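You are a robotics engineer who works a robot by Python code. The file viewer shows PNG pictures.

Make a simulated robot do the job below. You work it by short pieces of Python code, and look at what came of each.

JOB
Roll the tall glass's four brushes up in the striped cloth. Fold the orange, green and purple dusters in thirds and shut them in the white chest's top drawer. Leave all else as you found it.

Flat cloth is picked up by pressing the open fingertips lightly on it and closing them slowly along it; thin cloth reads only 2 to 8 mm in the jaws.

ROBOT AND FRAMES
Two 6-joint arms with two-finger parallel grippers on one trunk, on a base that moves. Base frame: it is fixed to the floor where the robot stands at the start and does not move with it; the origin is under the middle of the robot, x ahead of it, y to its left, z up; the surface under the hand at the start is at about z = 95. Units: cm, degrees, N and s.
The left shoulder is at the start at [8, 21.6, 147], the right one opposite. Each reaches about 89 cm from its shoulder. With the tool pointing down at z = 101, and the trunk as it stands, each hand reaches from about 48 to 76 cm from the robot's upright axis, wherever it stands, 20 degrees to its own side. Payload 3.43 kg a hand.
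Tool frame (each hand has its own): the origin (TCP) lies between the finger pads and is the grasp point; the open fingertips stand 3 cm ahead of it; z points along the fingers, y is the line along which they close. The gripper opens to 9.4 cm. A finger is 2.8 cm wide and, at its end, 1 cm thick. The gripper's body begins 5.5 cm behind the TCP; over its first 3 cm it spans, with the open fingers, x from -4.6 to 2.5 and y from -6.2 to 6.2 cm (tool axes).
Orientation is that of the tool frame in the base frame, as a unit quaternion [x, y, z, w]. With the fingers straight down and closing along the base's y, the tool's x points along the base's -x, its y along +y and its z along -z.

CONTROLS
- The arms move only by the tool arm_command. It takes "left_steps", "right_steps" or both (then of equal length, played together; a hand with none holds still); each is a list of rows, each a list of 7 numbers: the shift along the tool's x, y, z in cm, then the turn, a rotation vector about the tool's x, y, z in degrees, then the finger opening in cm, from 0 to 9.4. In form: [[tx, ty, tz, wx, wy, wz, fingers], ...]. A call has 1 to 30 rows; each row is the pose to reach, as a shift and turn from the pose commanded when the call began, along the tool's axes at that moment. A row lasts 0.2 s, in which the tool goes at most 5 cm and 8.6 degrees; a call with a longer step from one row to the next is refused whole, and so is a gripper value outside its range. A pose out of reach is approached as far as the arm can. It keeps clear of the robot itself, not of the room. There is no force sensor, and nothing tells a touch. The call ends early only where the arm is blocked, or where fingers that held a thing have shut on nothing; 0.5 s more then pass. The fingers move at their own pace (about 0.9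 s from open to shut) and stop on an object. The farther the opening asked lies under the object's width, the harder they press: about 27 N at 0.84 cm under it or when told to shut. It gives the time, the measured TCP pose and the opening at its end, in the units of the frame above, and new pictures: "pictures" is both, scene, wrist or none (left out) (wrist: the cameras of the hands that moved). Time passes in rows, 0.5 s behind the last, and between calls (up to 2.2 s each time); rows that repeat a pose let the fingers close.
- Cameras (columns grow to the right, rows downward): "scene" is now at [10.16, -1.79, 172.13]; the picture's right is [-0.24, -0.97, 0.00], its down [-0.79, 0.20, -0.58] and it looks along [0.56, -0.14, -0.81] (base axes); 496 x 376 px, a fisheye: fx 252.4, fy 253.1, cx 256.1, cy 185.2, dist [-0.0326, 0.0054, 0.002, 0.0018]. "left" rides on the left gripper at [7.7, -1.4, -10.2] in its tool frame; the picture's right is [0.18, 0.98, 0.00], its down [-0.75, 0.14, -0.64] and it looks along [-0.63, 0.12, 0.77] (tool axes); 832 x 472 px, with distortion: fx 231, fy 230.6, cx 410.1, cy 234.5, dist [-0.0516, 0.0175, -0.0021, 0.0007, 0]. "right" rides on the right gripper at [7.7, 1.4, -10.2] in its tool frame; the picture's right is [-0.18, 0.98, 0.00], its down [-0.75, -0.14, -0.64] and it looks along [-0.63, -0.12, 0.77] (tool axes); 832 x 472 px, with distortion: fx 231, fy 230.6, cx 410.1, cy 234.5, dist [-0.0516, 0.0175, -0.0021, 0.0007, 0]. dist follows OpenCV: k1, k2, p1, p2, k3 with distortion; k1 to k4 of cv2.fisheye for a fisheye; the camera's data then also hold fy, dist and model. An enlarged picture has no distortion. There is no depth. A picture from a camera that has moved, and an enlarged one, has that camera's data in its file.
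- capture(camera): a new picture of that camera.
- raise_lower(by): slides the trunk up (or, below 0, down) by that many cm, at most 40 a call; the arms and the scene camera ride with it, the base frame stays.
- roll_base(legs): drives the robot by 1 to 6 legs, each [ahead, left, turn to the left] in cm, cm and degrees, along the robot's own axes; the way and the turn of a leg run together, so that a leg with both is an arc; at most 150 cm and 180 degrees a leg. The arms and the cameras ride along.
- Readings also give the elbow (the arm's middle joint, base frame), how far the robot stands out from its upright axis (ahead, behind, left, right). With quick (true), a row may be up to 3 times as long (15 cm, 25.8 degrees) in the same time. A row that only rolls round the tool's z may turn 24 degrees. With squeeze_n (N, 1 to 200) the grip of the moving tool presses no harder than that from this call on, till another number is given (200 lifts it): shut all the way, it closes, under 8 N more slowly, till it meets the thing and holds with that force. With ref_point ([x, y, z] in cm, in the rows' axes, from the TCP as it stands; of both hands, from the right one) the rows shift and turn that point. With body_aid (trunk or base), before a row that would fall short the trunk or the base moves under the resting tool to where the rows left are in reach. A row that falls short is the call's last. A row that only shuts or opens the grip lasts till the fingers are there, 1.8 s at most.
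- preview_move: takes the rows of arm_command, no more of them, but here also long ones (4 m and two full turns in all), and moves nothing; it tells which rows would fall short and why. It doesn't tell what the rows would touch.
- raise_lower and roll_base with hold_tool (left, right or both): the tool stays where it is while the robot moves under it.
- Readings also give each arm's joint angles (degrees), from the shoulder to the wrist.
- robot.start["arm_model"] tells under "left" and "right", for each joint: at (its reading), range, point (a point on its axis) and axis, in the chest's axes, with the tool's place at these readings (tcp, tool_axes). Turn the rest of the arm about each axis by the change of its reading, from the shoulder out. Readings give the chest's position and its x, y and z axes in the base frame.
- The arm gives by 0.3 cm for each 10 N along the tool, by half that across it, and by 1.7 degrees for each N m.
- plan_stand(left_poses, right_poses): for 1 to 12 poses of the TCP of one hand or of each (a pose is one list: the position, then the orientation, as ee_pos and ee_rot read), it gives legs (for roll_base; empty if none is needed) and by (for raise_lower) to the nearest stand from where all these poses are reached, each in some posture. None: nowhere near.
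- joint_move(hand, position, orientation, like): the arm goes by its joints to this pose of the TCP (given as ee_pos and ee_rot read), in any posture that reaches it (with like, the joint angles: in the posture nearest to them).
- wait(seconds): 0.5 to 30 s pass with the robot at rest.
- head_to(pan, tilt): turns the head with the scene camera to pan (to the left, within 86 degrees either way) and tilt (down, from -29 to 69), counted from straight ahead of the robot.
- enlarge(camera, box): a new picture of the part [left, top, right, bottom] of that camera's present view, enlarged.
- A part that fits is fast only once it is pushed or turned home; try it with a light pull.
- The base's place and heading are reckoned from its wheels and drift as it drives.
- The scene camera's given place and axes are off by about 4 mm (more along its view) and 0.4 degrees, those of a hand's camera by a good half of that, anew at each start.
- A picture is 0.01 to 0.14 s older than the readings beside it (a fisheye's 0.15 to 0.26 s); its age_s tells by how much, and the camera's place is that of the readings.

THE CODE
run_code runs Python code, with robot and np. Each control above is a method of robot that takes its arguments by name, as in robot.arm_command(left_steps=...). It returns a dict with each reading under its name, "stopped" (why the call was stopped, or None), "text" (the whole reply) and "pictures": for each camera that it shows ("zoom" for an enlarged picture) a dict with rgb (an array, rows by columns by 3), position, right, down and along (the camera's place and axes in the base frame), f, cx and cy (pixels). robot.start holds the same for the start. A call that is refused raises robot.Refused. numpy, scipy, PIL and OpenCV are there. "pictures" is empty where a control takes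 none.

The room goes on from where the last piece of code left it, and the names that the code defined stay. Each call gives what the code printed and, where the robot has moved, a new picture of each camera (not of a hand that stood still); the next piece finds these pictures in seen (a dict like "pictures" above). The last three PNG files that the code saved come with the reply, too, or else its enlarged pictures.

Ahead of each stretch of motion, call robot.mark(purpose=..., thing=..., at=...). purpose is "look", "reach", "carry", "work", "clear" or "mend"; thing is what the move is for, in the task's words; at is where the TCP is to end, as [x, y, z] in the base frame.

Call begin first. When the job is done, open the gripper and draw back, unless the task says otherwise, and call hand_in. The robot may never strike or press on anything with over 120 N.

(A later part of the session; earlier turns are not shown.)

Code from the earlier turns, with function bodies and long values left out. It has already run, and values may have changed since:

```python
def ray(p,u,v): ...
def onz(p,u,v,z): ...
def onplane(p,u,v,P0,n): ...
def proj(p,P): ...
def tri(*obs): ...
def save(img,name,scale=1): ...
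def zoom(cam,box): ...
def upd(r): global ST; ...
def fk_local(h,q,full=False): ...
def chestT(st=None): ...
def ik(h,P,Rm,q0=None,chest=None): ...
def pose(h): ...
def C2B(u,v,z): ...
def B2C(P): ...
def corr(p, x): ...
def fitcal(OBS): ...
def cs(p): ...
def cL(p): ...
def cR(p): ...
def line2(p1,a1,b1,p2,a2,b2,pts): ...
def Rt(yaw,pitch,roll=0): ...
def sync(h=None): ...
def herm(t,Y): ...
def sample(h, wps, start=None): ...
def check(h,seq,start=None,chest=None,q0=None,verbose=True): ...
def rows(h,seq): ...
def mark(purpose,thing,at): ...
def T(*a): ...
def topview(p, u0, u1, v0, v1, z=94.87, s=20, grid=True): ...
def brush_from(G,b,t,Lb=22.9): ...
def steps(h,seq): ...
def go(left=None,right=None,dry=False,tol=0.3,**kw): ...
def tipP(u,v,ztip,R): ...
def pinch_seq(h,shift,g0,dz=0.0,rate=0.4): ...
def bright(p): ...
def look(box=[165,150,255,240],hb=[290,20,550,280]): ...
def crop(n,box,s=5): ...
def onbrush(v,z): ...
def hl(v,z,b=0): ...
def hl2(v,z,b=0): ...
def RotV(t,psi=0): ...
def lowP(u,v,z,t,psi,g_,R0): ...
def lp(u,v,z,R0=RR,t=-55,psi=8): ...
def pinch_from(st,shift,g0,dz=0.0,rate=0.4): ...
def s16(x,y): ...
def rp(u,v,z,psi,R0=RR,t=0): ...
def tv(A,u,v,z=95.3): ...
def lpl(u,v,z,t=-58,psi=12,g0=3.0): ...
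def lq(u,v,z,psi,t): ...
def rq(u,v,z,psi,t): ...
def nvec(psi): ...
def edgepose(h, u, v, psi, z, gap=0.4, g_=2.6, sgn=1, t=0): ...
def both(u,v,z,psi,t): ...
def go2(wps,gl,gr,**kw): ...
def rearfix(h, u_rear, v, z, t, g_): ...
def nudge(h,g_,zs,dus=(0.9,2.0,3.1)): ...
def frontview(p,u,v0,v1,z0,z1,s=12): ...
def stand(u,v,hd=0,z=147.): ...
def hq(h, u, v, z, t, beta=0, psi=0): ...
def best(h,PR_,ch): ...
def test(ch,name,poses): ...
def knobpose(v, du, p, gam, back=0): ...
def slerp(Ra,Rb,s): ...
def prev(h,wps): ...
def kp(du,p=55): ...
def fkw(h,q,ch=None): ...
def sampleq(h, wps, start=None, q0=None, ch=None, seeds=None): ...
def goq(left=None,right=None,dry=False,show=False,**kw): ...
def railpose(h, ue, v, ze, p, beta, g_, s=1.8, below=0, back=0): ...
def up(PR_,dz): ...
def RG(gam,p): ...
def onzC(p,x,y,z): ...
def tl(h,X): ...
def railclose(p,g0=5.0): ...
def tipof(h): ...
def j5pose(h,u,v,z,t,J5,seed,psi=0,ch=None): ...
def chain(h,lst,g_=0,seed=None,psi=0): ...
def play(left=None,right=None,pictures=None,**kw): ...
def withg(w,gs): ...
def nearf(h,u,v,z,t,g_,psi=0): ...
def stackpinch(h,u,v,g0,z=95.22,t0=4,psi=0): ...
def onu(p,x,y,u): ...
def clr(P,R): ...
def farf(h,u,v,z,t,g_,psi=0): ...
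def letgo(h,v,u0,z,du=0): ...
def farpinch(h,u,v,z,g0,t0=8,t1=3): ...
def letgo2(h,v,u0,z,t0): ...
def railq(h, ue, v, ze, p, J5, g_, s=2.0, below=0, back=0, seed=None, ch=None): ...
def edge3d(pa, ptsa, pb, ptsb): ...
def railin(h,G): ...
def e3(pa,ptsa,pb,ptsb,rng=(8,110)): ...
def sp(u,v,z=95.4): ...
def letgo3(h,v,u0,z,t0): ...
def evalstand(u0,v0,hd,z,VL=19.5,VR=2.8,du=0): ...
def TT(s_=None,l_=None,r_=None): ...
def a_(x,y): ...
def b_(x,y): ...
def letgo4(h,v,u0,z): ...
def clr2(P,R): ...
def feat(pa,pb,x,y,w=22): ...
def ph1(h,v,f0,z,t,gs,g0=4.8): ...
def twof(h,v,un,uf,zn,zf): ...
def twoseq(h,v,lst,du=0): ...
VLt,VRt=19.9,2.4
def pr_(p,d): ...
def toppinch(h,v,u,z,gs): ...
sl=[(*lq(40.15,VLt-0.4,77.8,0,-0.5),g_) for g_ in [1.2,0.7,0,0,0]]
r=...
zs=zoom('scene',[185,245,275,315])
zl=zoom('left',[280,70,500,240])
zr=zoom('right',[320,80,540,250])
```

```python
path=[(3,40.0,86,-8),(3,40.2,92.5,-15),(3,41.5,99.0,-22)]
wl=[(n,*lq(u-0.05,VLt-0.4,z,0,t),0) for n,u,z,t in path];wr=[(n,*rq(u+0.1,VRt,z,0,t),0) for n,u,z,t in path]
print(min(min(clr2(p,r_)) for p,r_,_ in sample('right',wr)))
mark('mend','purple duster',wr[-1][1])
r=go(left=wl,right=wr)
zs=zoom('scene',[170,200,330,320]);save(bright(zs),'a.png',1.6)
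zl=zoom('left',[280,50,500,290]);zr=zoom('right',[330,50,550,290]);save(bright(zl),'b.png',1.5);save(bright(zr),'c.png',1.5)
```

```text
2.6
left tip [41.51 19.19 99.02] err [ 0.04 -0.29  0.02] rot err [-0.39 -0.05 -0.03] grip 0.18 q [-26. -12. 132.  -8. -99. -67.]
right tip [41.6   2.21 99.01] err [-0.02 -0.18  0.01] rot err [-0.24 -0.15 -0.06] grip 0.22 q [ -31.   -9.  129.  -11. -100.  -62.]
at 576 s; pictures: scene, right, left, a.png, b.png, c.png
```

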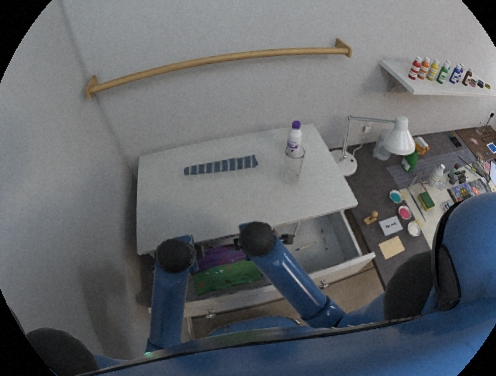

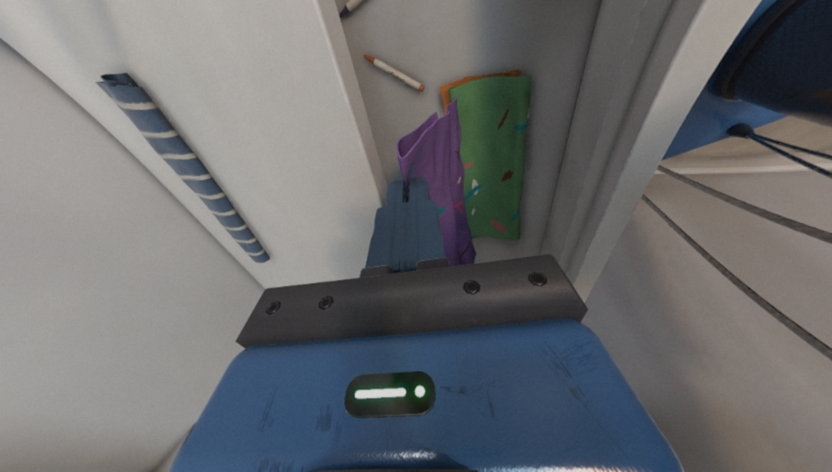

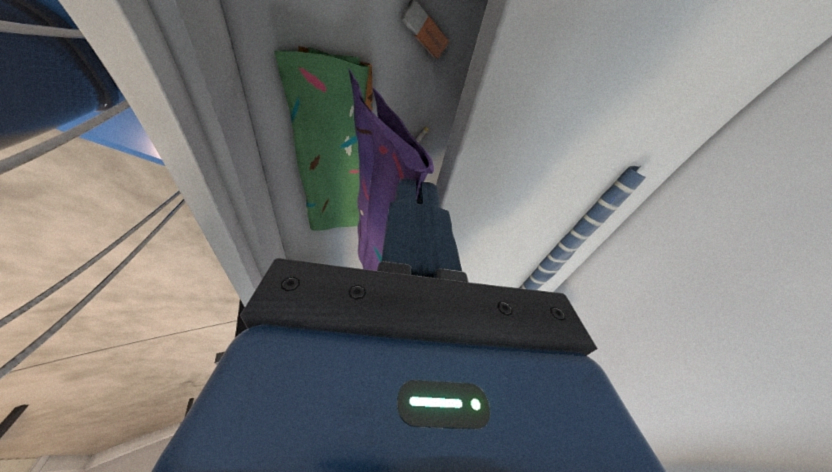

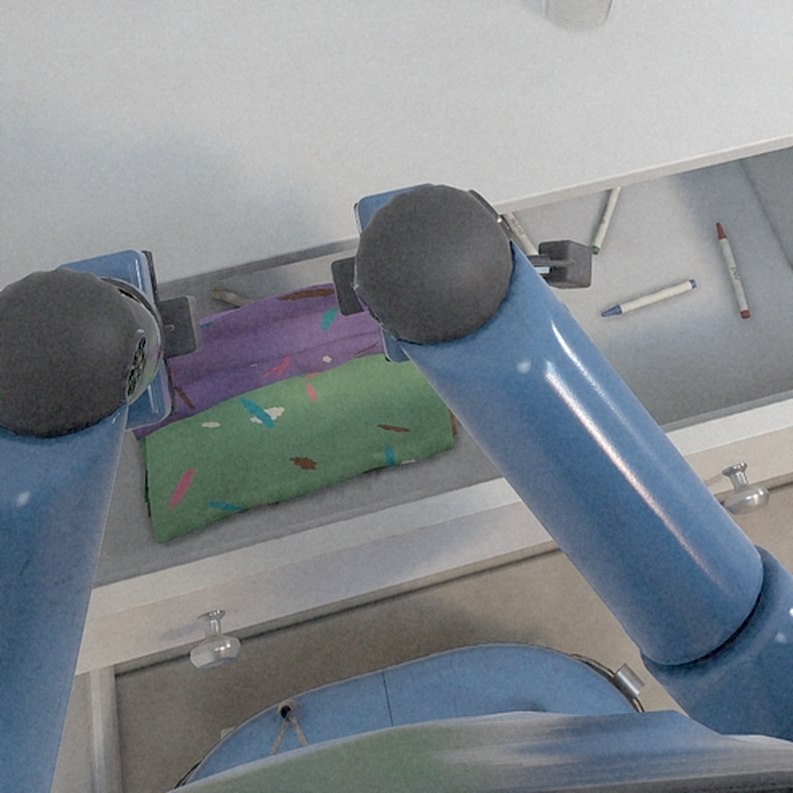

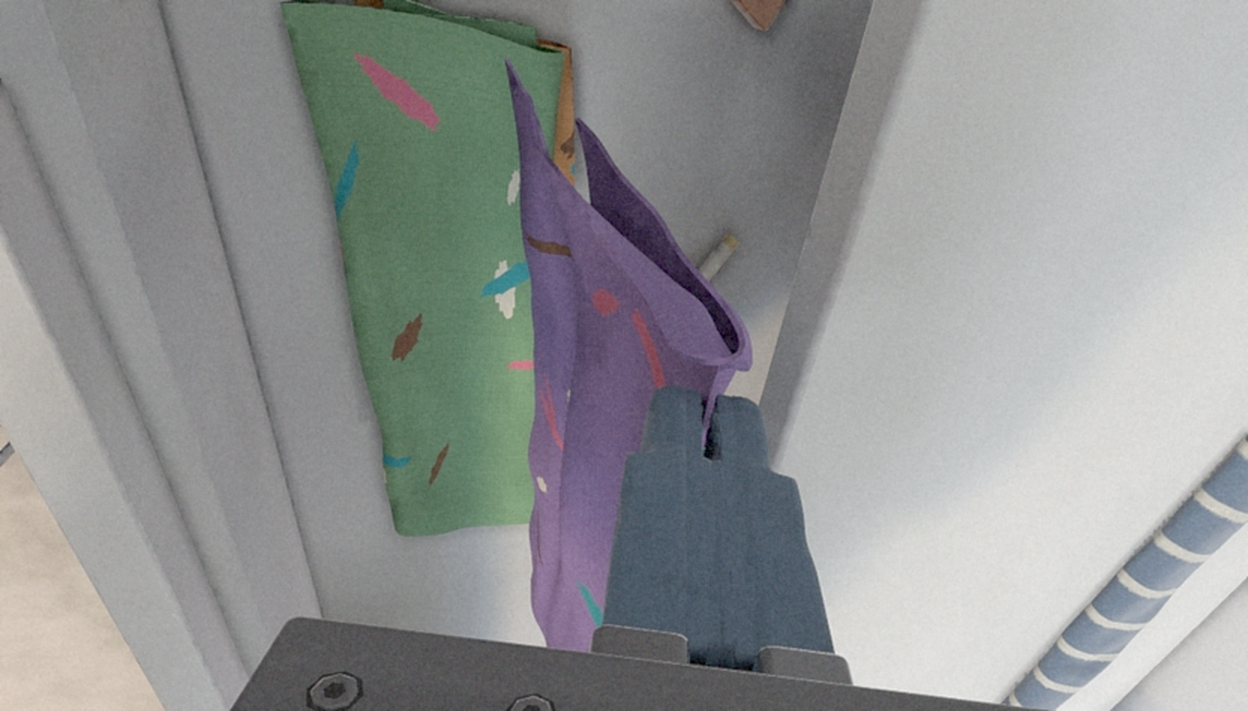

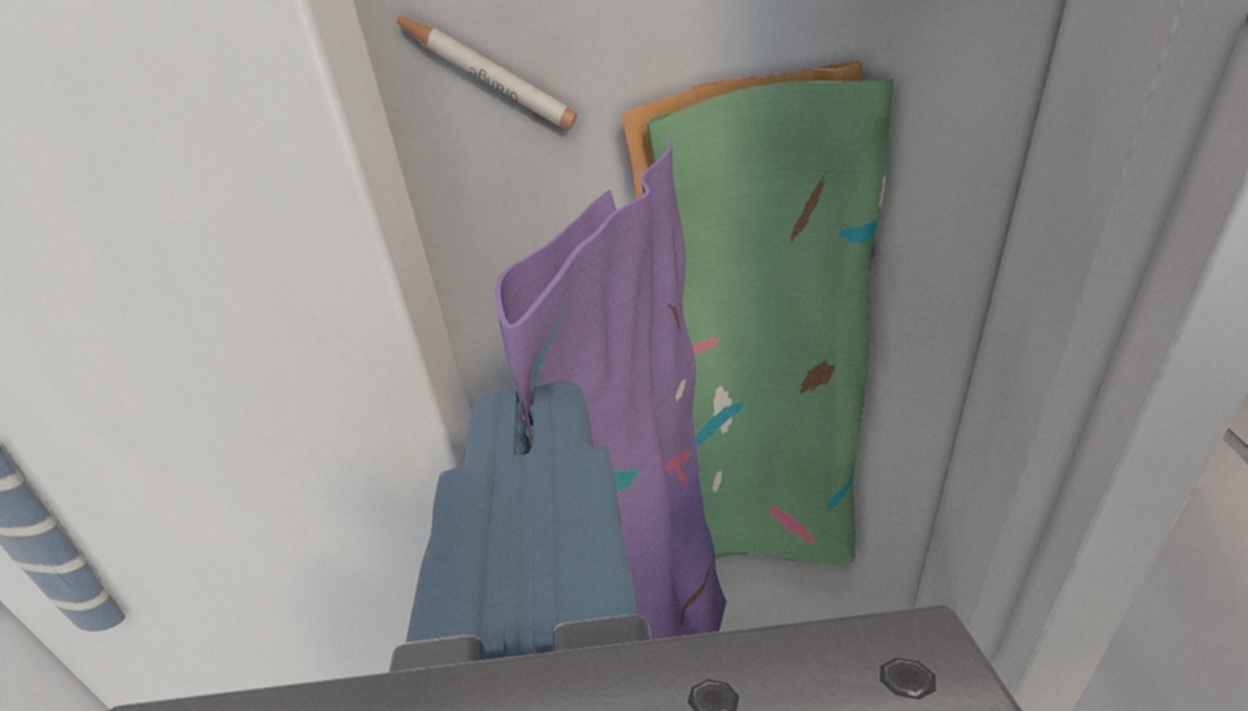

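```python
zl=zoom('left',[260,30,500,290]);zr=zoom('right',[330,50,550,290]);zs=zoom('scene',[185,225,275,305])
save(bright(zs),'a.png',1.6);save(bright(zl),'b.png',1.5);save(bright(zr),'c.png',1.5)
```

```text
at 576 s; pictures: a.png, b.png, c.png
```

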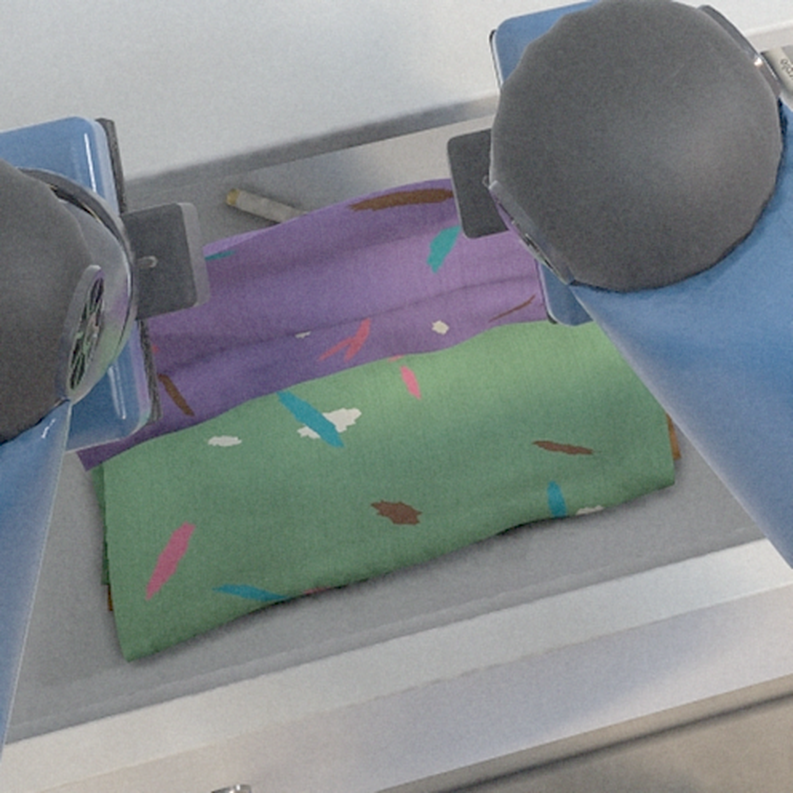

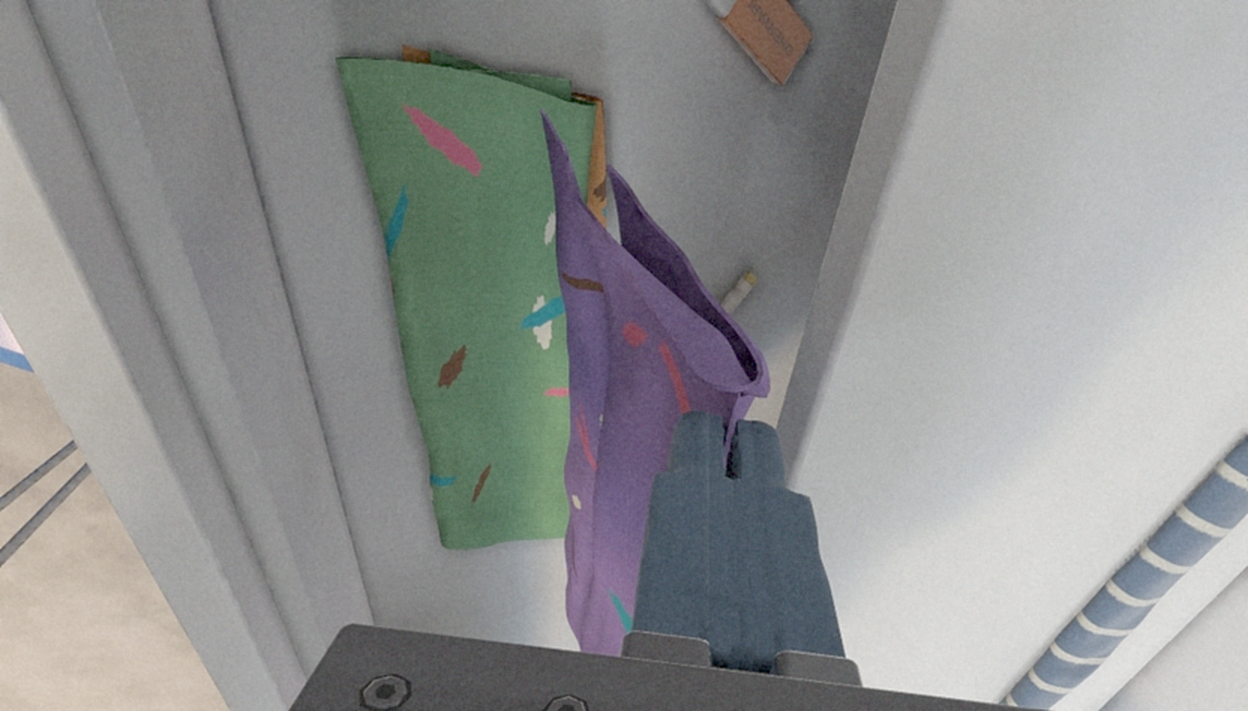

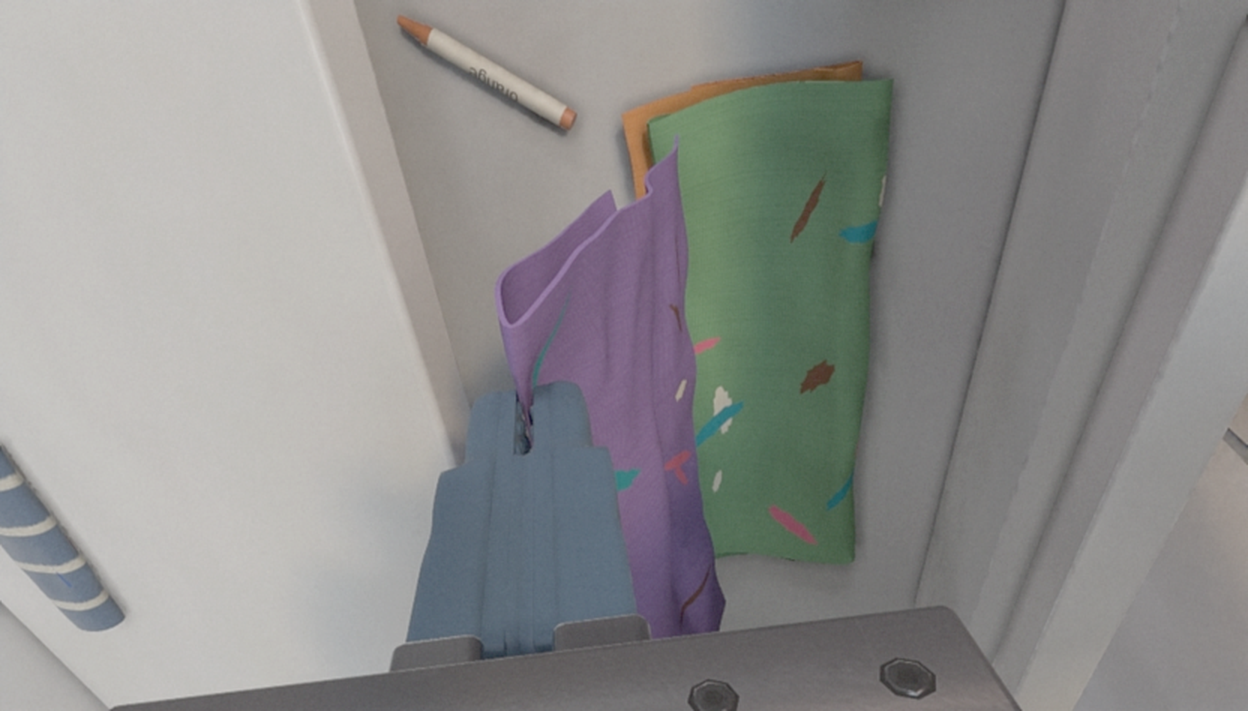

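```python
zs_=cs(zs);zl_=cL(zl);zr_=cR(zr)
def T3(s_=None,l_=None,r_=None):
    a=[(p,xy[0]/sc_,xy[1]/sc_) for p,xy,sc_ in ((zs_,s_,1.6),(zl_,l_,1.5),(zr_,r_,1.5)) if xy is not None];return T(*a)
print('purple BL',T3((85,469),(541,110),(725,600)),T3(None,(541,110),(725,600)))
print('purple BR',T3(None,(567,612),(677,137)))
print('white',T3((440,327),(576,502),(681,389)),'brown L bottom',T3((191,415),(563,277),(714,565)))
print('green near L',T3((127,660),(337,58),(853,562)),'near R',T3((674,486),(442,546),(892,80)))
print('green brown',T3((397,513),(452,366),(817,377)),'pink',T3((410,381),(558,393),(706,346)),'white',T3((225,441),(550,229),(717,480)))
for z in (77.6,): 
    print({k_:onzC(zl_,x/1.5,y/1.5,z)[:2].round(1).tolist() for k_,(x,y) in {'gnear':(337,58),'gfar':(595,105),'gA':(432,52),'gC':(571,80),'oA':(402,45),'ofar':(603,98),'gfar2':(587,200),'gn2':(386,250),'gn3':(405,390)}.items()})
    print({k_:onzC(zr_,x/1.5,y/1.5,z)[:2].round(1).tolist() for k_,(x,y) in {'gnear':(892,80),'gfar':(649,122),'onear':(862,62),'ofar':(623,113),'gn2':(872,260),'gn3':(864,400)}.items()})
for z in (89,90,91,92): print(z,onzC(zl_,608/1.5,165/1.5,z).round(1),onzC(zr_,610/1.5,190/1.5,z).round(1))
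```

```text
purple BL (array([40.18, 23.87, 82.83]), [0.35, 0.33, 0.13]) (array([40.22, 23.62, 82.93]), [0.14, 0.14])
purple BR (array([41.51, -0.82, 85.27]), [0.23, 0.23])
white (array([41.44,  8.26, 86.07]), [0.22, 0.25, 0.17]) brown L bottom (array([40.49, 18.91, 85.28]), [0.35, 0.41, 0.3])
green near L (array([33.51, 23.77, 78.18]), [0.34, 0.38, 0.05]) near R (array([34.94, -0.41, 78.37]), [0.37, 0.39, 0.06])
green brown (array([36.55, 11.69, 78.37]), [0.26, 0.31, 0.13]) pink (array([42.02, 10.11, 78.36]), [0.23, 0.3, 0.22]) white (array([41.47, 18.62, 78.19]), [0.31, 0.31, 0.14])
{'gnear': [33.8, 23.5], 'gfar': [43.7, 23.5], 'gA': [37.2, 24.2], 'gC': [42.6, 24.2], 'oA': [36.1, 24.2], 'ofar': [44.0, 23.8], 'gfar2': [43.6, 19.7], 'gn2': [34.5, 16.7], 'gn3': [34.5, 9.8]}
{'gnear': [34.9, -0.3], 'gfar': [44.3, -0.1], 'onear': [36.0, -1.0], 'ofar': [45.4, -0.5], 'gn2': [34.7, 6.3], 'gn3': [34.2, 13.3]}
89 [41.3 23.3 89. ] [42.5 -0.4 89. ]
90 [41.  23.5 90. ] [42.2 -0.6 90. ]
91 [40.7 23.6 91. ] [41.9 -0.8 91. ]
92 [40.4 23.8 92. ] [41.5 -1.1 92. ]
at 576 s; pictures: none, as the robot has not moved
```

```python
VLq,VRq=VLt-0.4,VRt
path=[(4,42.8,108.0,-36),(3,47.0,111.8,-41),(2,50.3,111.2,-39),(2,53.0,109.7,-34),(5,59.0,104.9,-22)]
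wl=[(n,*lq(u-0.05,VLq,z+0.1,0,t),0) for n,u,z,t in path];wr=[(n,*rq(u,VRq,z,0,t),0) for n,u,z,t in path]
go(left=wl,right=wr,dry=True)
mark('mend','purple duster',wr[-1][1])
r=go(left=wl,right=wr)
zs=zoom('scene',[150,140,290,250]);save(topview(cs(zs),44,80,-8,32,z=95.1,s=20),'a.png')
zl=zoom('left',[200,30,560,280]);zr=zoom('right',[270,30,630,280]);save(bright(zl),'b.png',1.3);save(bright(zr),'c.png',1.3)
```

```text
left n 16 step 2.9 cm 4.7 deg, ik err 0.00, joint step 5 
   qmin [ -29.  -12.    0.  109.  -17. -105.  -77.] qmax [-15.  17.   0. 145.  -5. -99. -68.] end [ -15.   17.    0.  109.   -5. -105.  -77.] 
   elbow end [ 25.  25. 111.] min z elbow/wrist 108.0 122.0
right n 16 step 2.9 cm 4.7 deg, ik err 0.00, joint step 5 
   qmin [ -36.   -9.    0.  107.  -21. -104.  -74.] qmax [ -19.   19.    0.  142.   -6. -100.  -62.] end [ -19.   19.    0.  107.   -6. -104.  -74.] 
   elbow end [ 23.  -9. 111.] min z elbow/wrist 108.0 122.0
left tip [ 59.05  19.24 105.07] err [ 0.08 -0.26  0.07] rot err [-0.1  -0.06  0.19] grip 0.18 q [ -15.   17.  109.   -5. -105.  -77.]
right tip [ 59.04   2.22 104.87] err [ 0.02 -0.19 -0.03] rot err [ 0.08 -0.16  0.01] grip 0.22 q [ -19.   18.  107.   -6. -104.  -74.]
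at 580 s; pictures: scene, right, left, a.png, b.png, c.png
```

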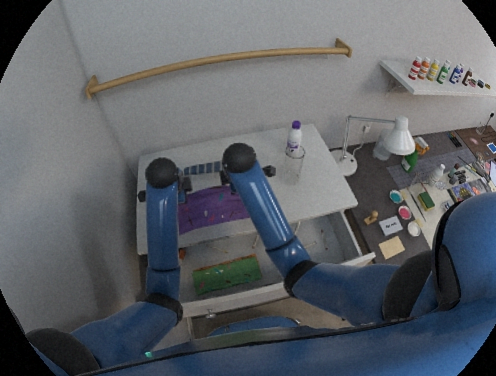

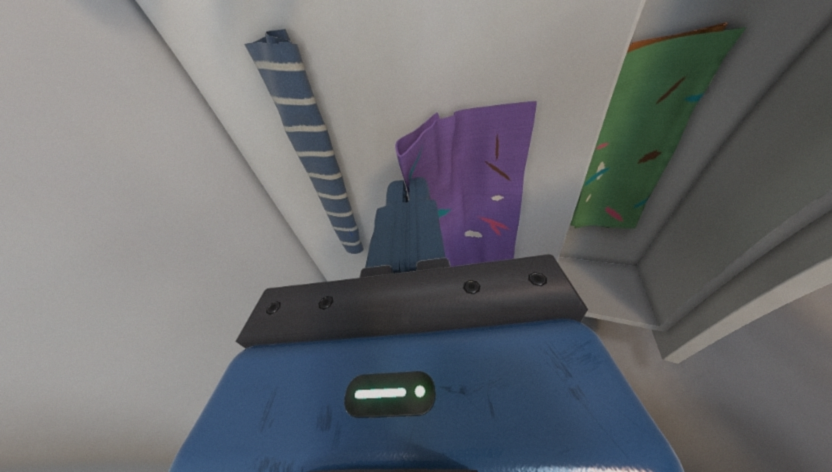

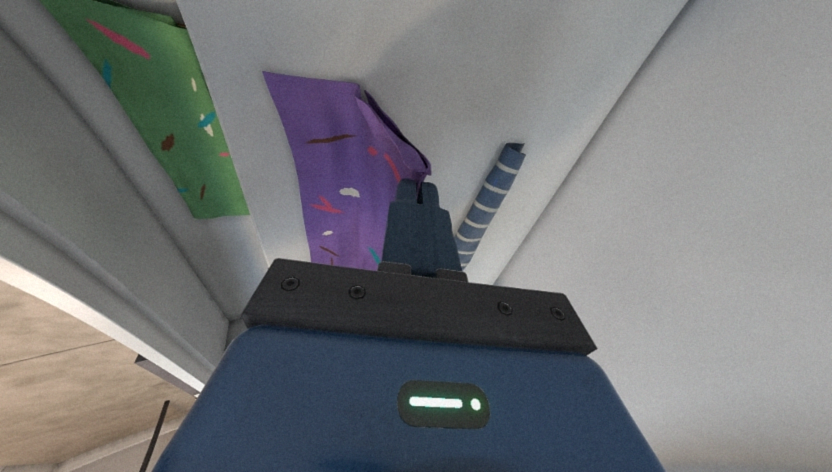

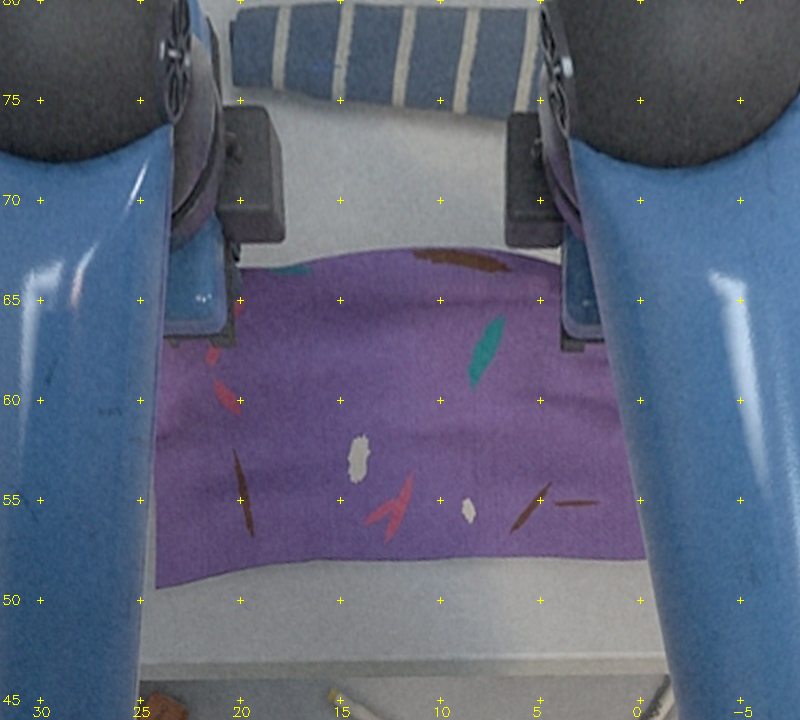

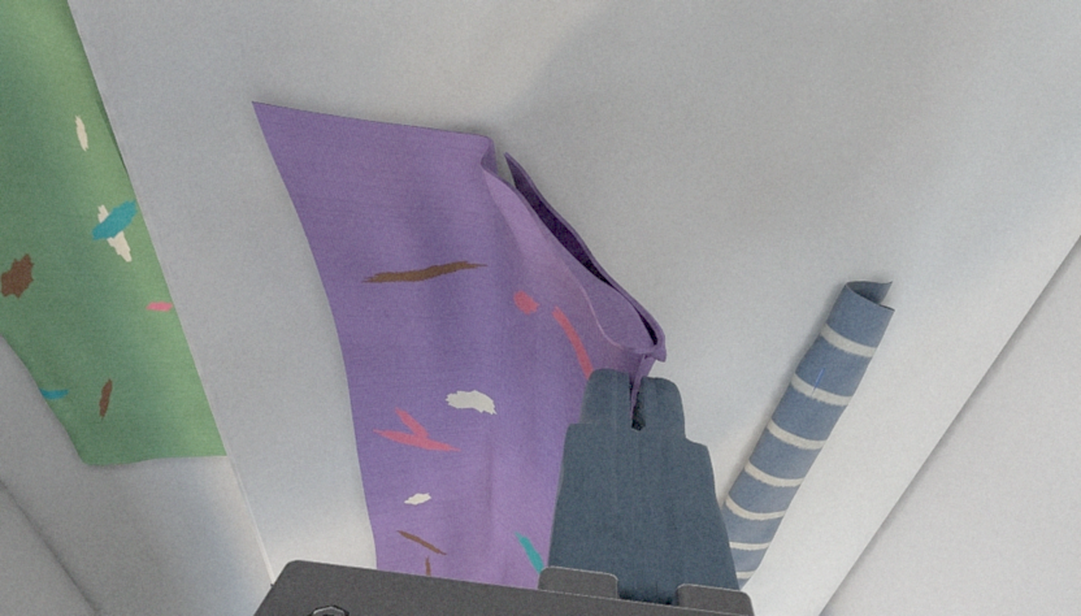

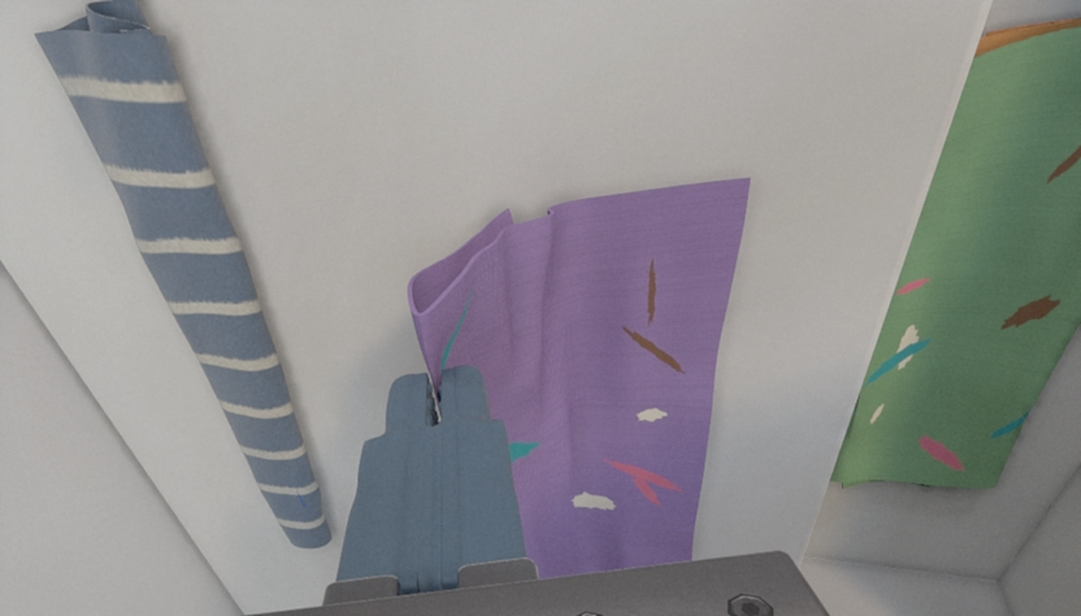

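```python
zl_=cL(zl);zr_=cR(zr)
for z in (95.2,96): print(z,onzC(zl_,507/1.3,153/1.3,z).round(1),onzC(zr_,510/1.3,209/1.3,z).round(1))
print(onzC(zl_,253/1.3,102/1.3,95.1).round(1),onzC(zr_,750/1.3,179/1.3,95.1).round(1))
wl=[(4,*lq(61.2,VLq,104.9,0,-20),0)];wr=[(4,*rq(61.3,VRq,104.7,0,-20),0)]
mark('mend','purple duster',wr[-1][1])
r=go(left=wl,right=wr)
zs=zoom('scene',[150,140,290,250]);save(topview(cs(zs),44,80,-8,32,z=95.1,s=20),'a.png')
zl=zoom('left',[240,50,500,240]);zr=zoom('right',[330,70,590,260]);save(bright(zl),'b.png',1.3);save(bright(zr),'c.png',1.3)
```

```text
95.2 [58.1 23.2 95.2] [59.7 -0.3 95.2]
96 [57.9 23.4 96. ] [59.4 -0.5 96. ]
[50.8 23.6 95.1] [51.9 -0.5 95.1]
left tip [ 61.26  19.25 104.95] err [ 0.04 -0.24  0.04] rot err [-0.16 -0.24  0.18] grip 0.18 q [ -14.   21.  103.   -4. -104.  -77.]
right tip [ 61.34   2.2  104.67] err [ 0.02 -0.2  -0.04] rot err [ 0.08 -0.27  0.03] grip 0.22 q [ -18.   22.  101.   -5. -104.  -74.]
at 582 s; pictures: scene, right, left, a.png, b.png, c.png
```

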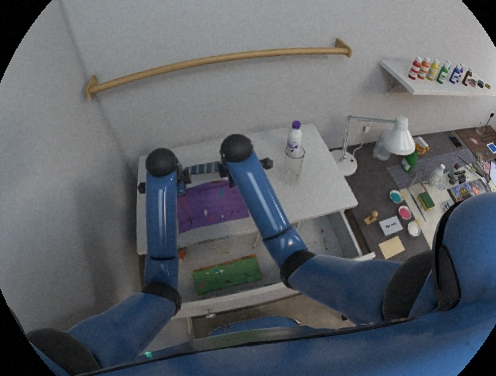

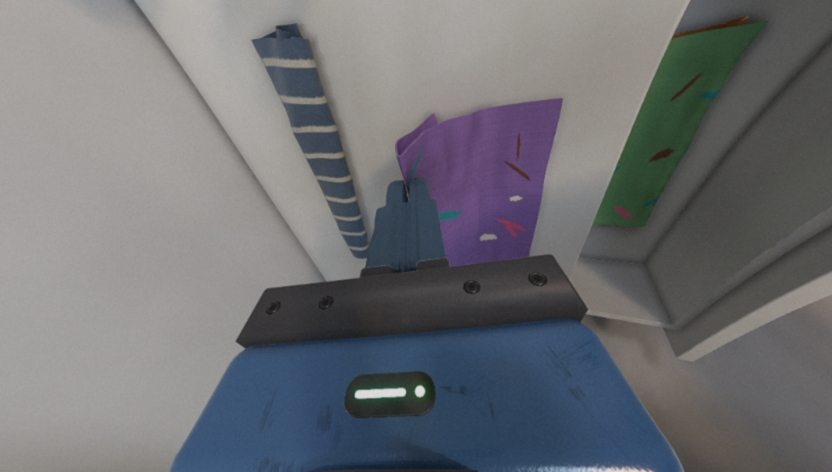

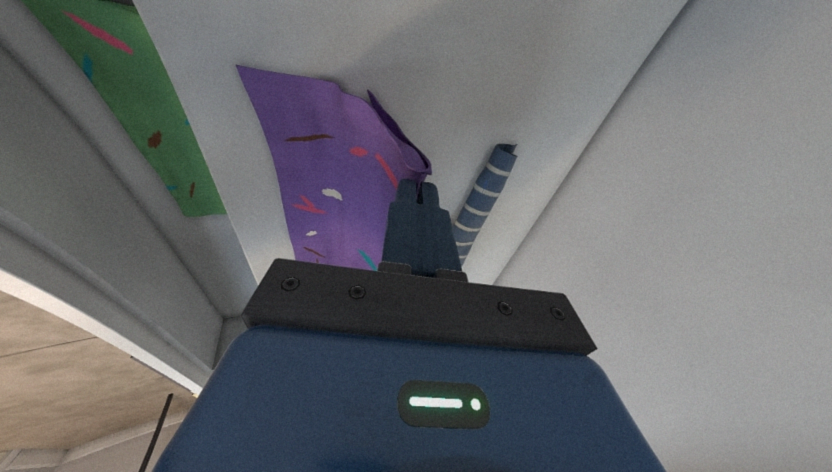

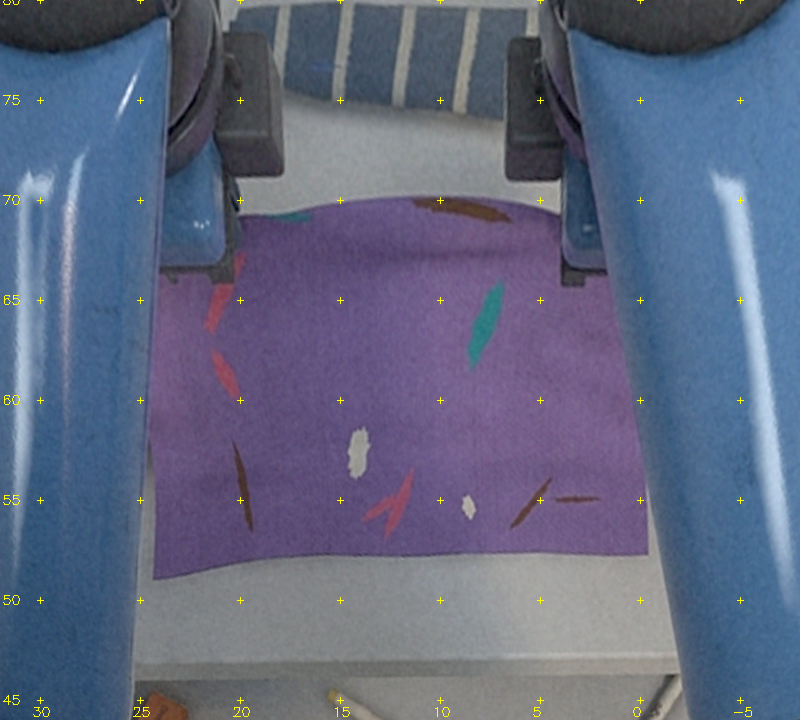

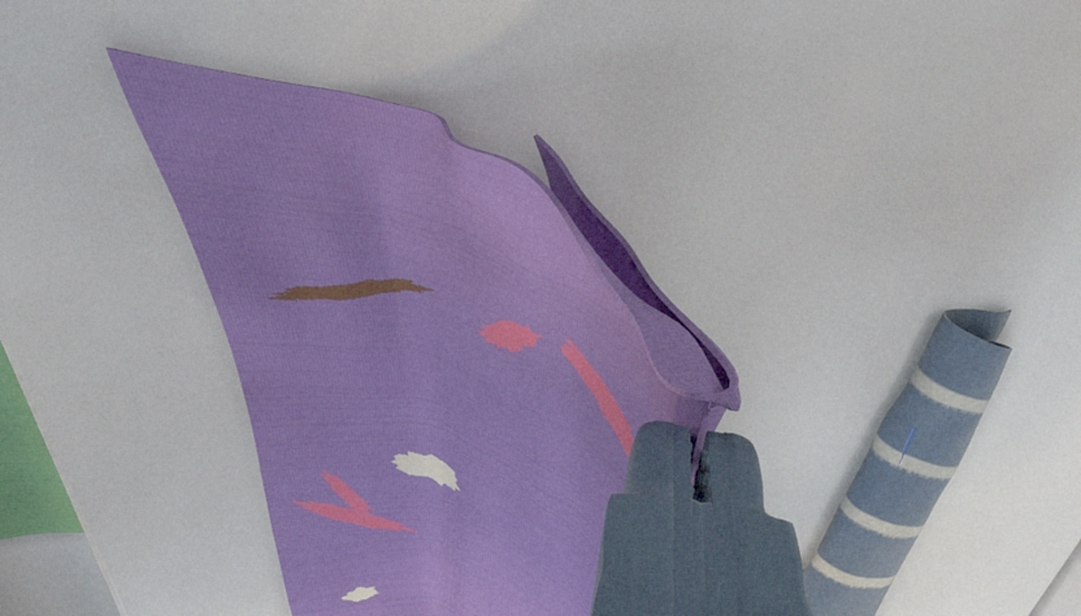

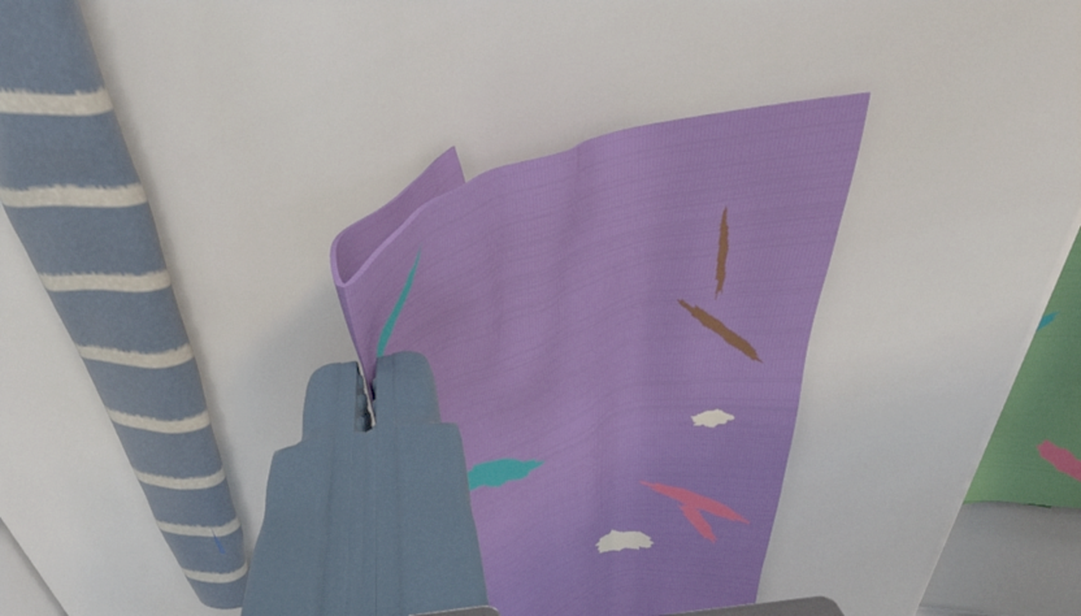

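```python
path=[(2,61.8,103.3,-18),(2,63.0,101.5,-14),(3,65.3,98.8,-7),(3,66.9,96.5,-3)]
wl=[(n,*lq(u-0.3,VLq,z+0.05,0,t),0) for n,u,z,t in path];wr=[(n,*rq(u,VRq,z,0,t),0) for n,u,z,t in path]
mark('mend','purple duster',wr[-1][1])
r=go(left=wl,right=wr)
zs=zoom('scene',[150,140,290,250]);save(topview(cs(zs),44,80,-8,32,z=95.4,s=20),'a.png')
zl=zoom('left',[240,50,540,250]);zr=zoom('right',[290,50,590,250]);save(bright(zl),'b.png',1.3);save(bright(zr),'c.png',1.3)
```

```text
left tip [66.71 19.25 96.59] err [ 0.07 -0.24  0.03] rot err [-0.46 -0.34  0.27] grip 0.18 q [-11.  37.  63.   1. -97. -78.]
right tip [66.98  2.19 96.52] err [ 0.07 -0.21  0.02] rot err [-0.01  0.03  0.06] grip 0.22 q [-14.  40.  59.   0. -95. -76.]
at 584 s; pictures: scene, right, left, a.png, b.png, c.png
```

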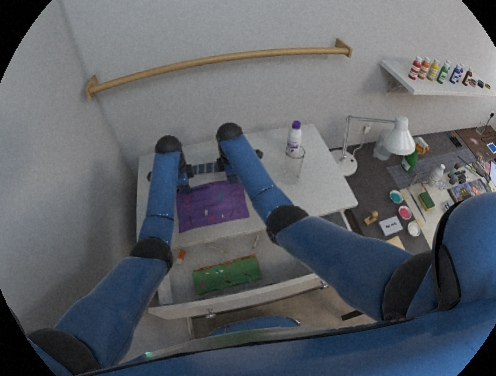

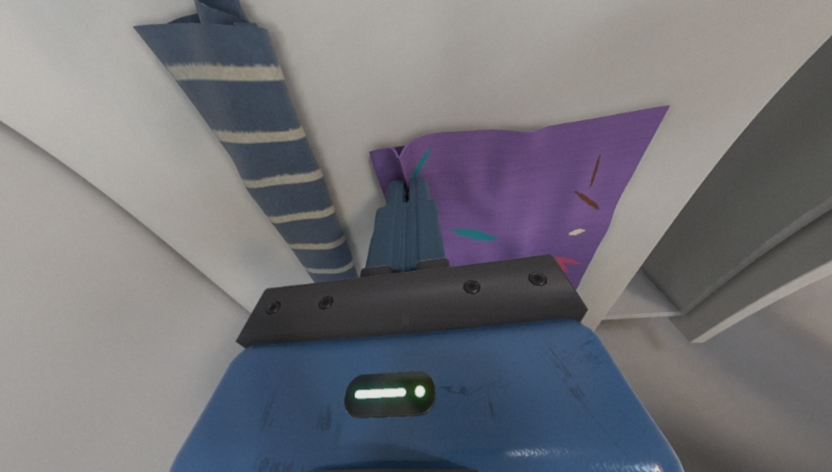

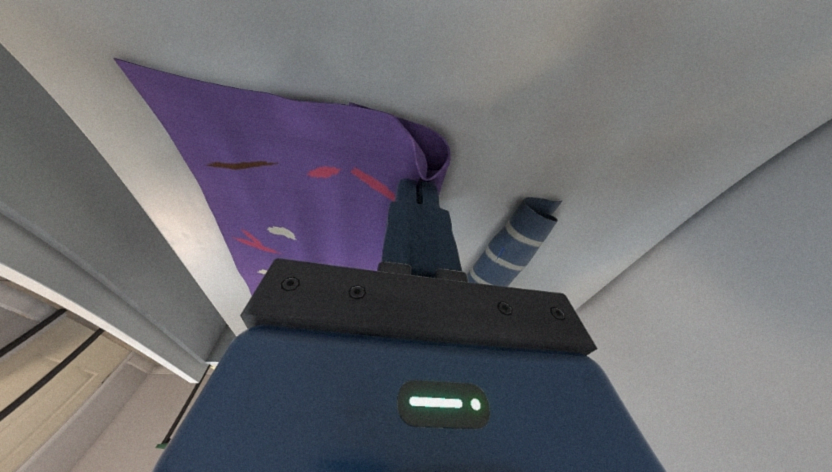

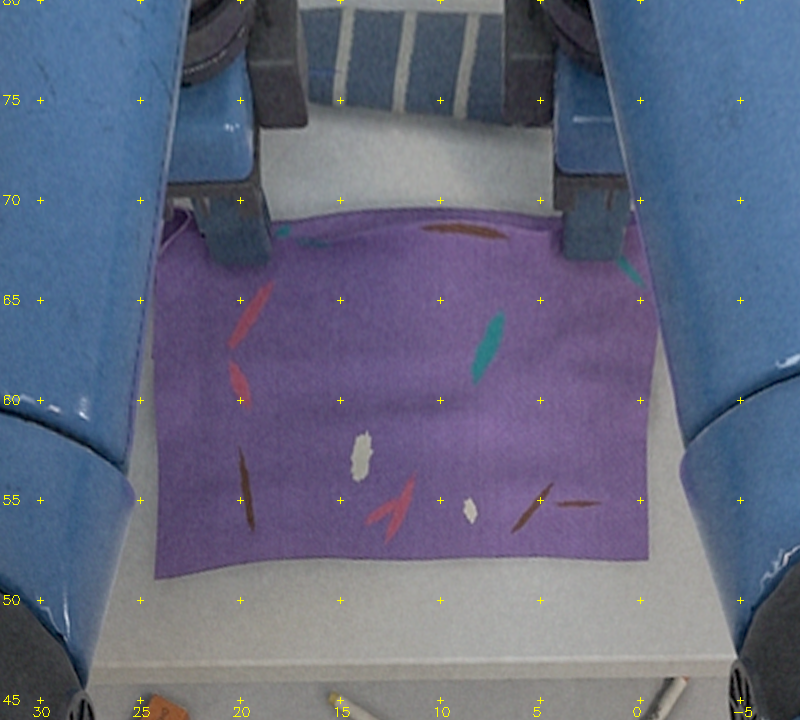

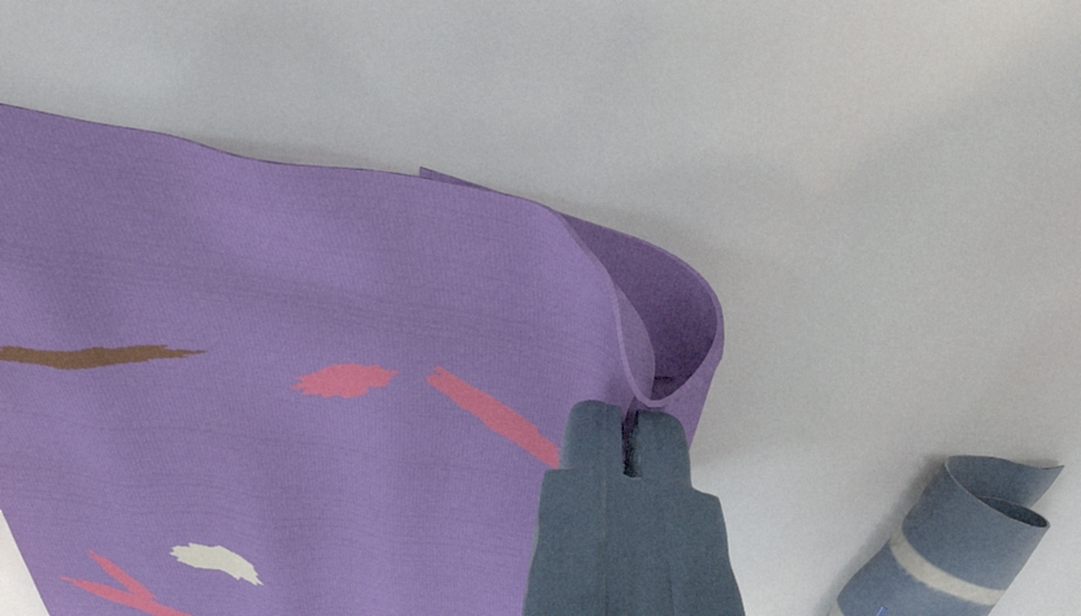

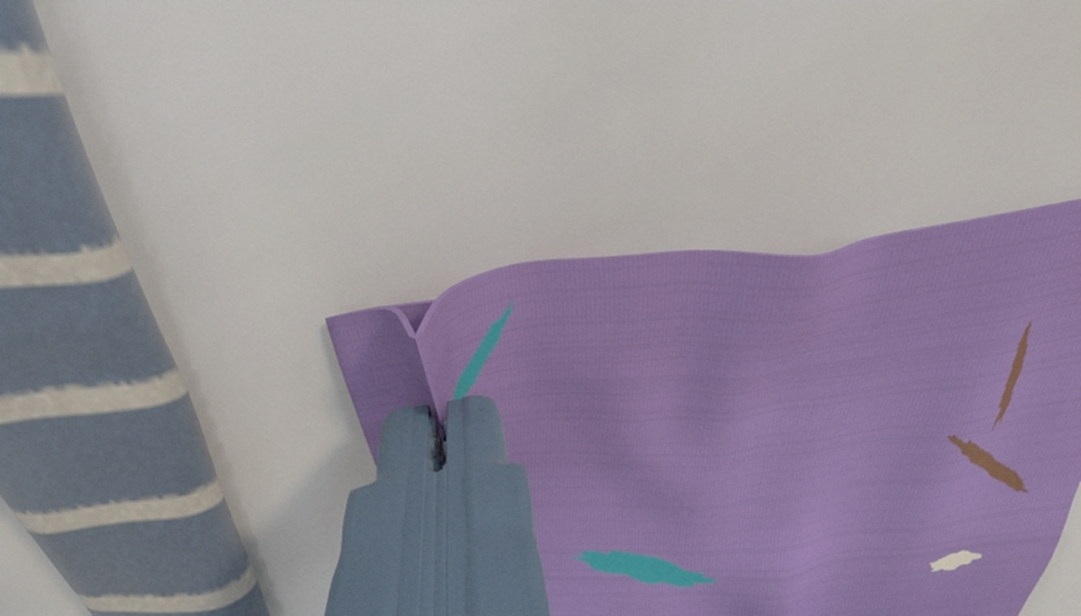

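```python
def letgoN(h,v,u0,z):
    return [(1,*nearf(h,u0-0.2,v,z,-4,0.9),1.9),(2,*nearf(h,u0,v,z-0.1,-6,2.2),2.4),(3,*nearf(h,u0+1.3,v,z-0.3,-8,2.6),2.8),(3,*nearf(h,u0+1.2,v+0.15,97.9,0,2.8),2.8)]
wl=letgoN('left',VLq,66.6,96.5);wr=letgoN('right',VRq,66.9,96.5)
wr[-1]=(3,*nearf('right',68.1,3.3,97.9,0,2.8),2.8)
mark('mend','purple duster',wr[-1][1])
r=go(left=wl,right=wr)
zs=zoom('scene',[150,140,290,250]);save(topview(cs(zs),44,80,-8,32,z=95.4,s=20),'a.png')
zl=zoom('left',[200,40,600,290]);zr=zoom('right',[230,40,630,290]);save(bright(zl),'b.png',1.3);save(bright(zr),'c.png',1.3)
```

```text
left tip [69.26 19.45 97.92] err [ 0.04 -0.2   0.02] rot err [-0.06 -0.11  0.17] grip 2.7 q [-10.  46.  50.   1. -95. -79.]
right tip [69.53  3.09 97.86] err [ 0.01 -0.2  -0.04] rot err [-0.11 -0.04  0.09] grip 2.7 q [-14.  49.  43.   1. -92. -76.]
at 587 s; pictures: scene, right, left, a.png, b.png, c.png
```

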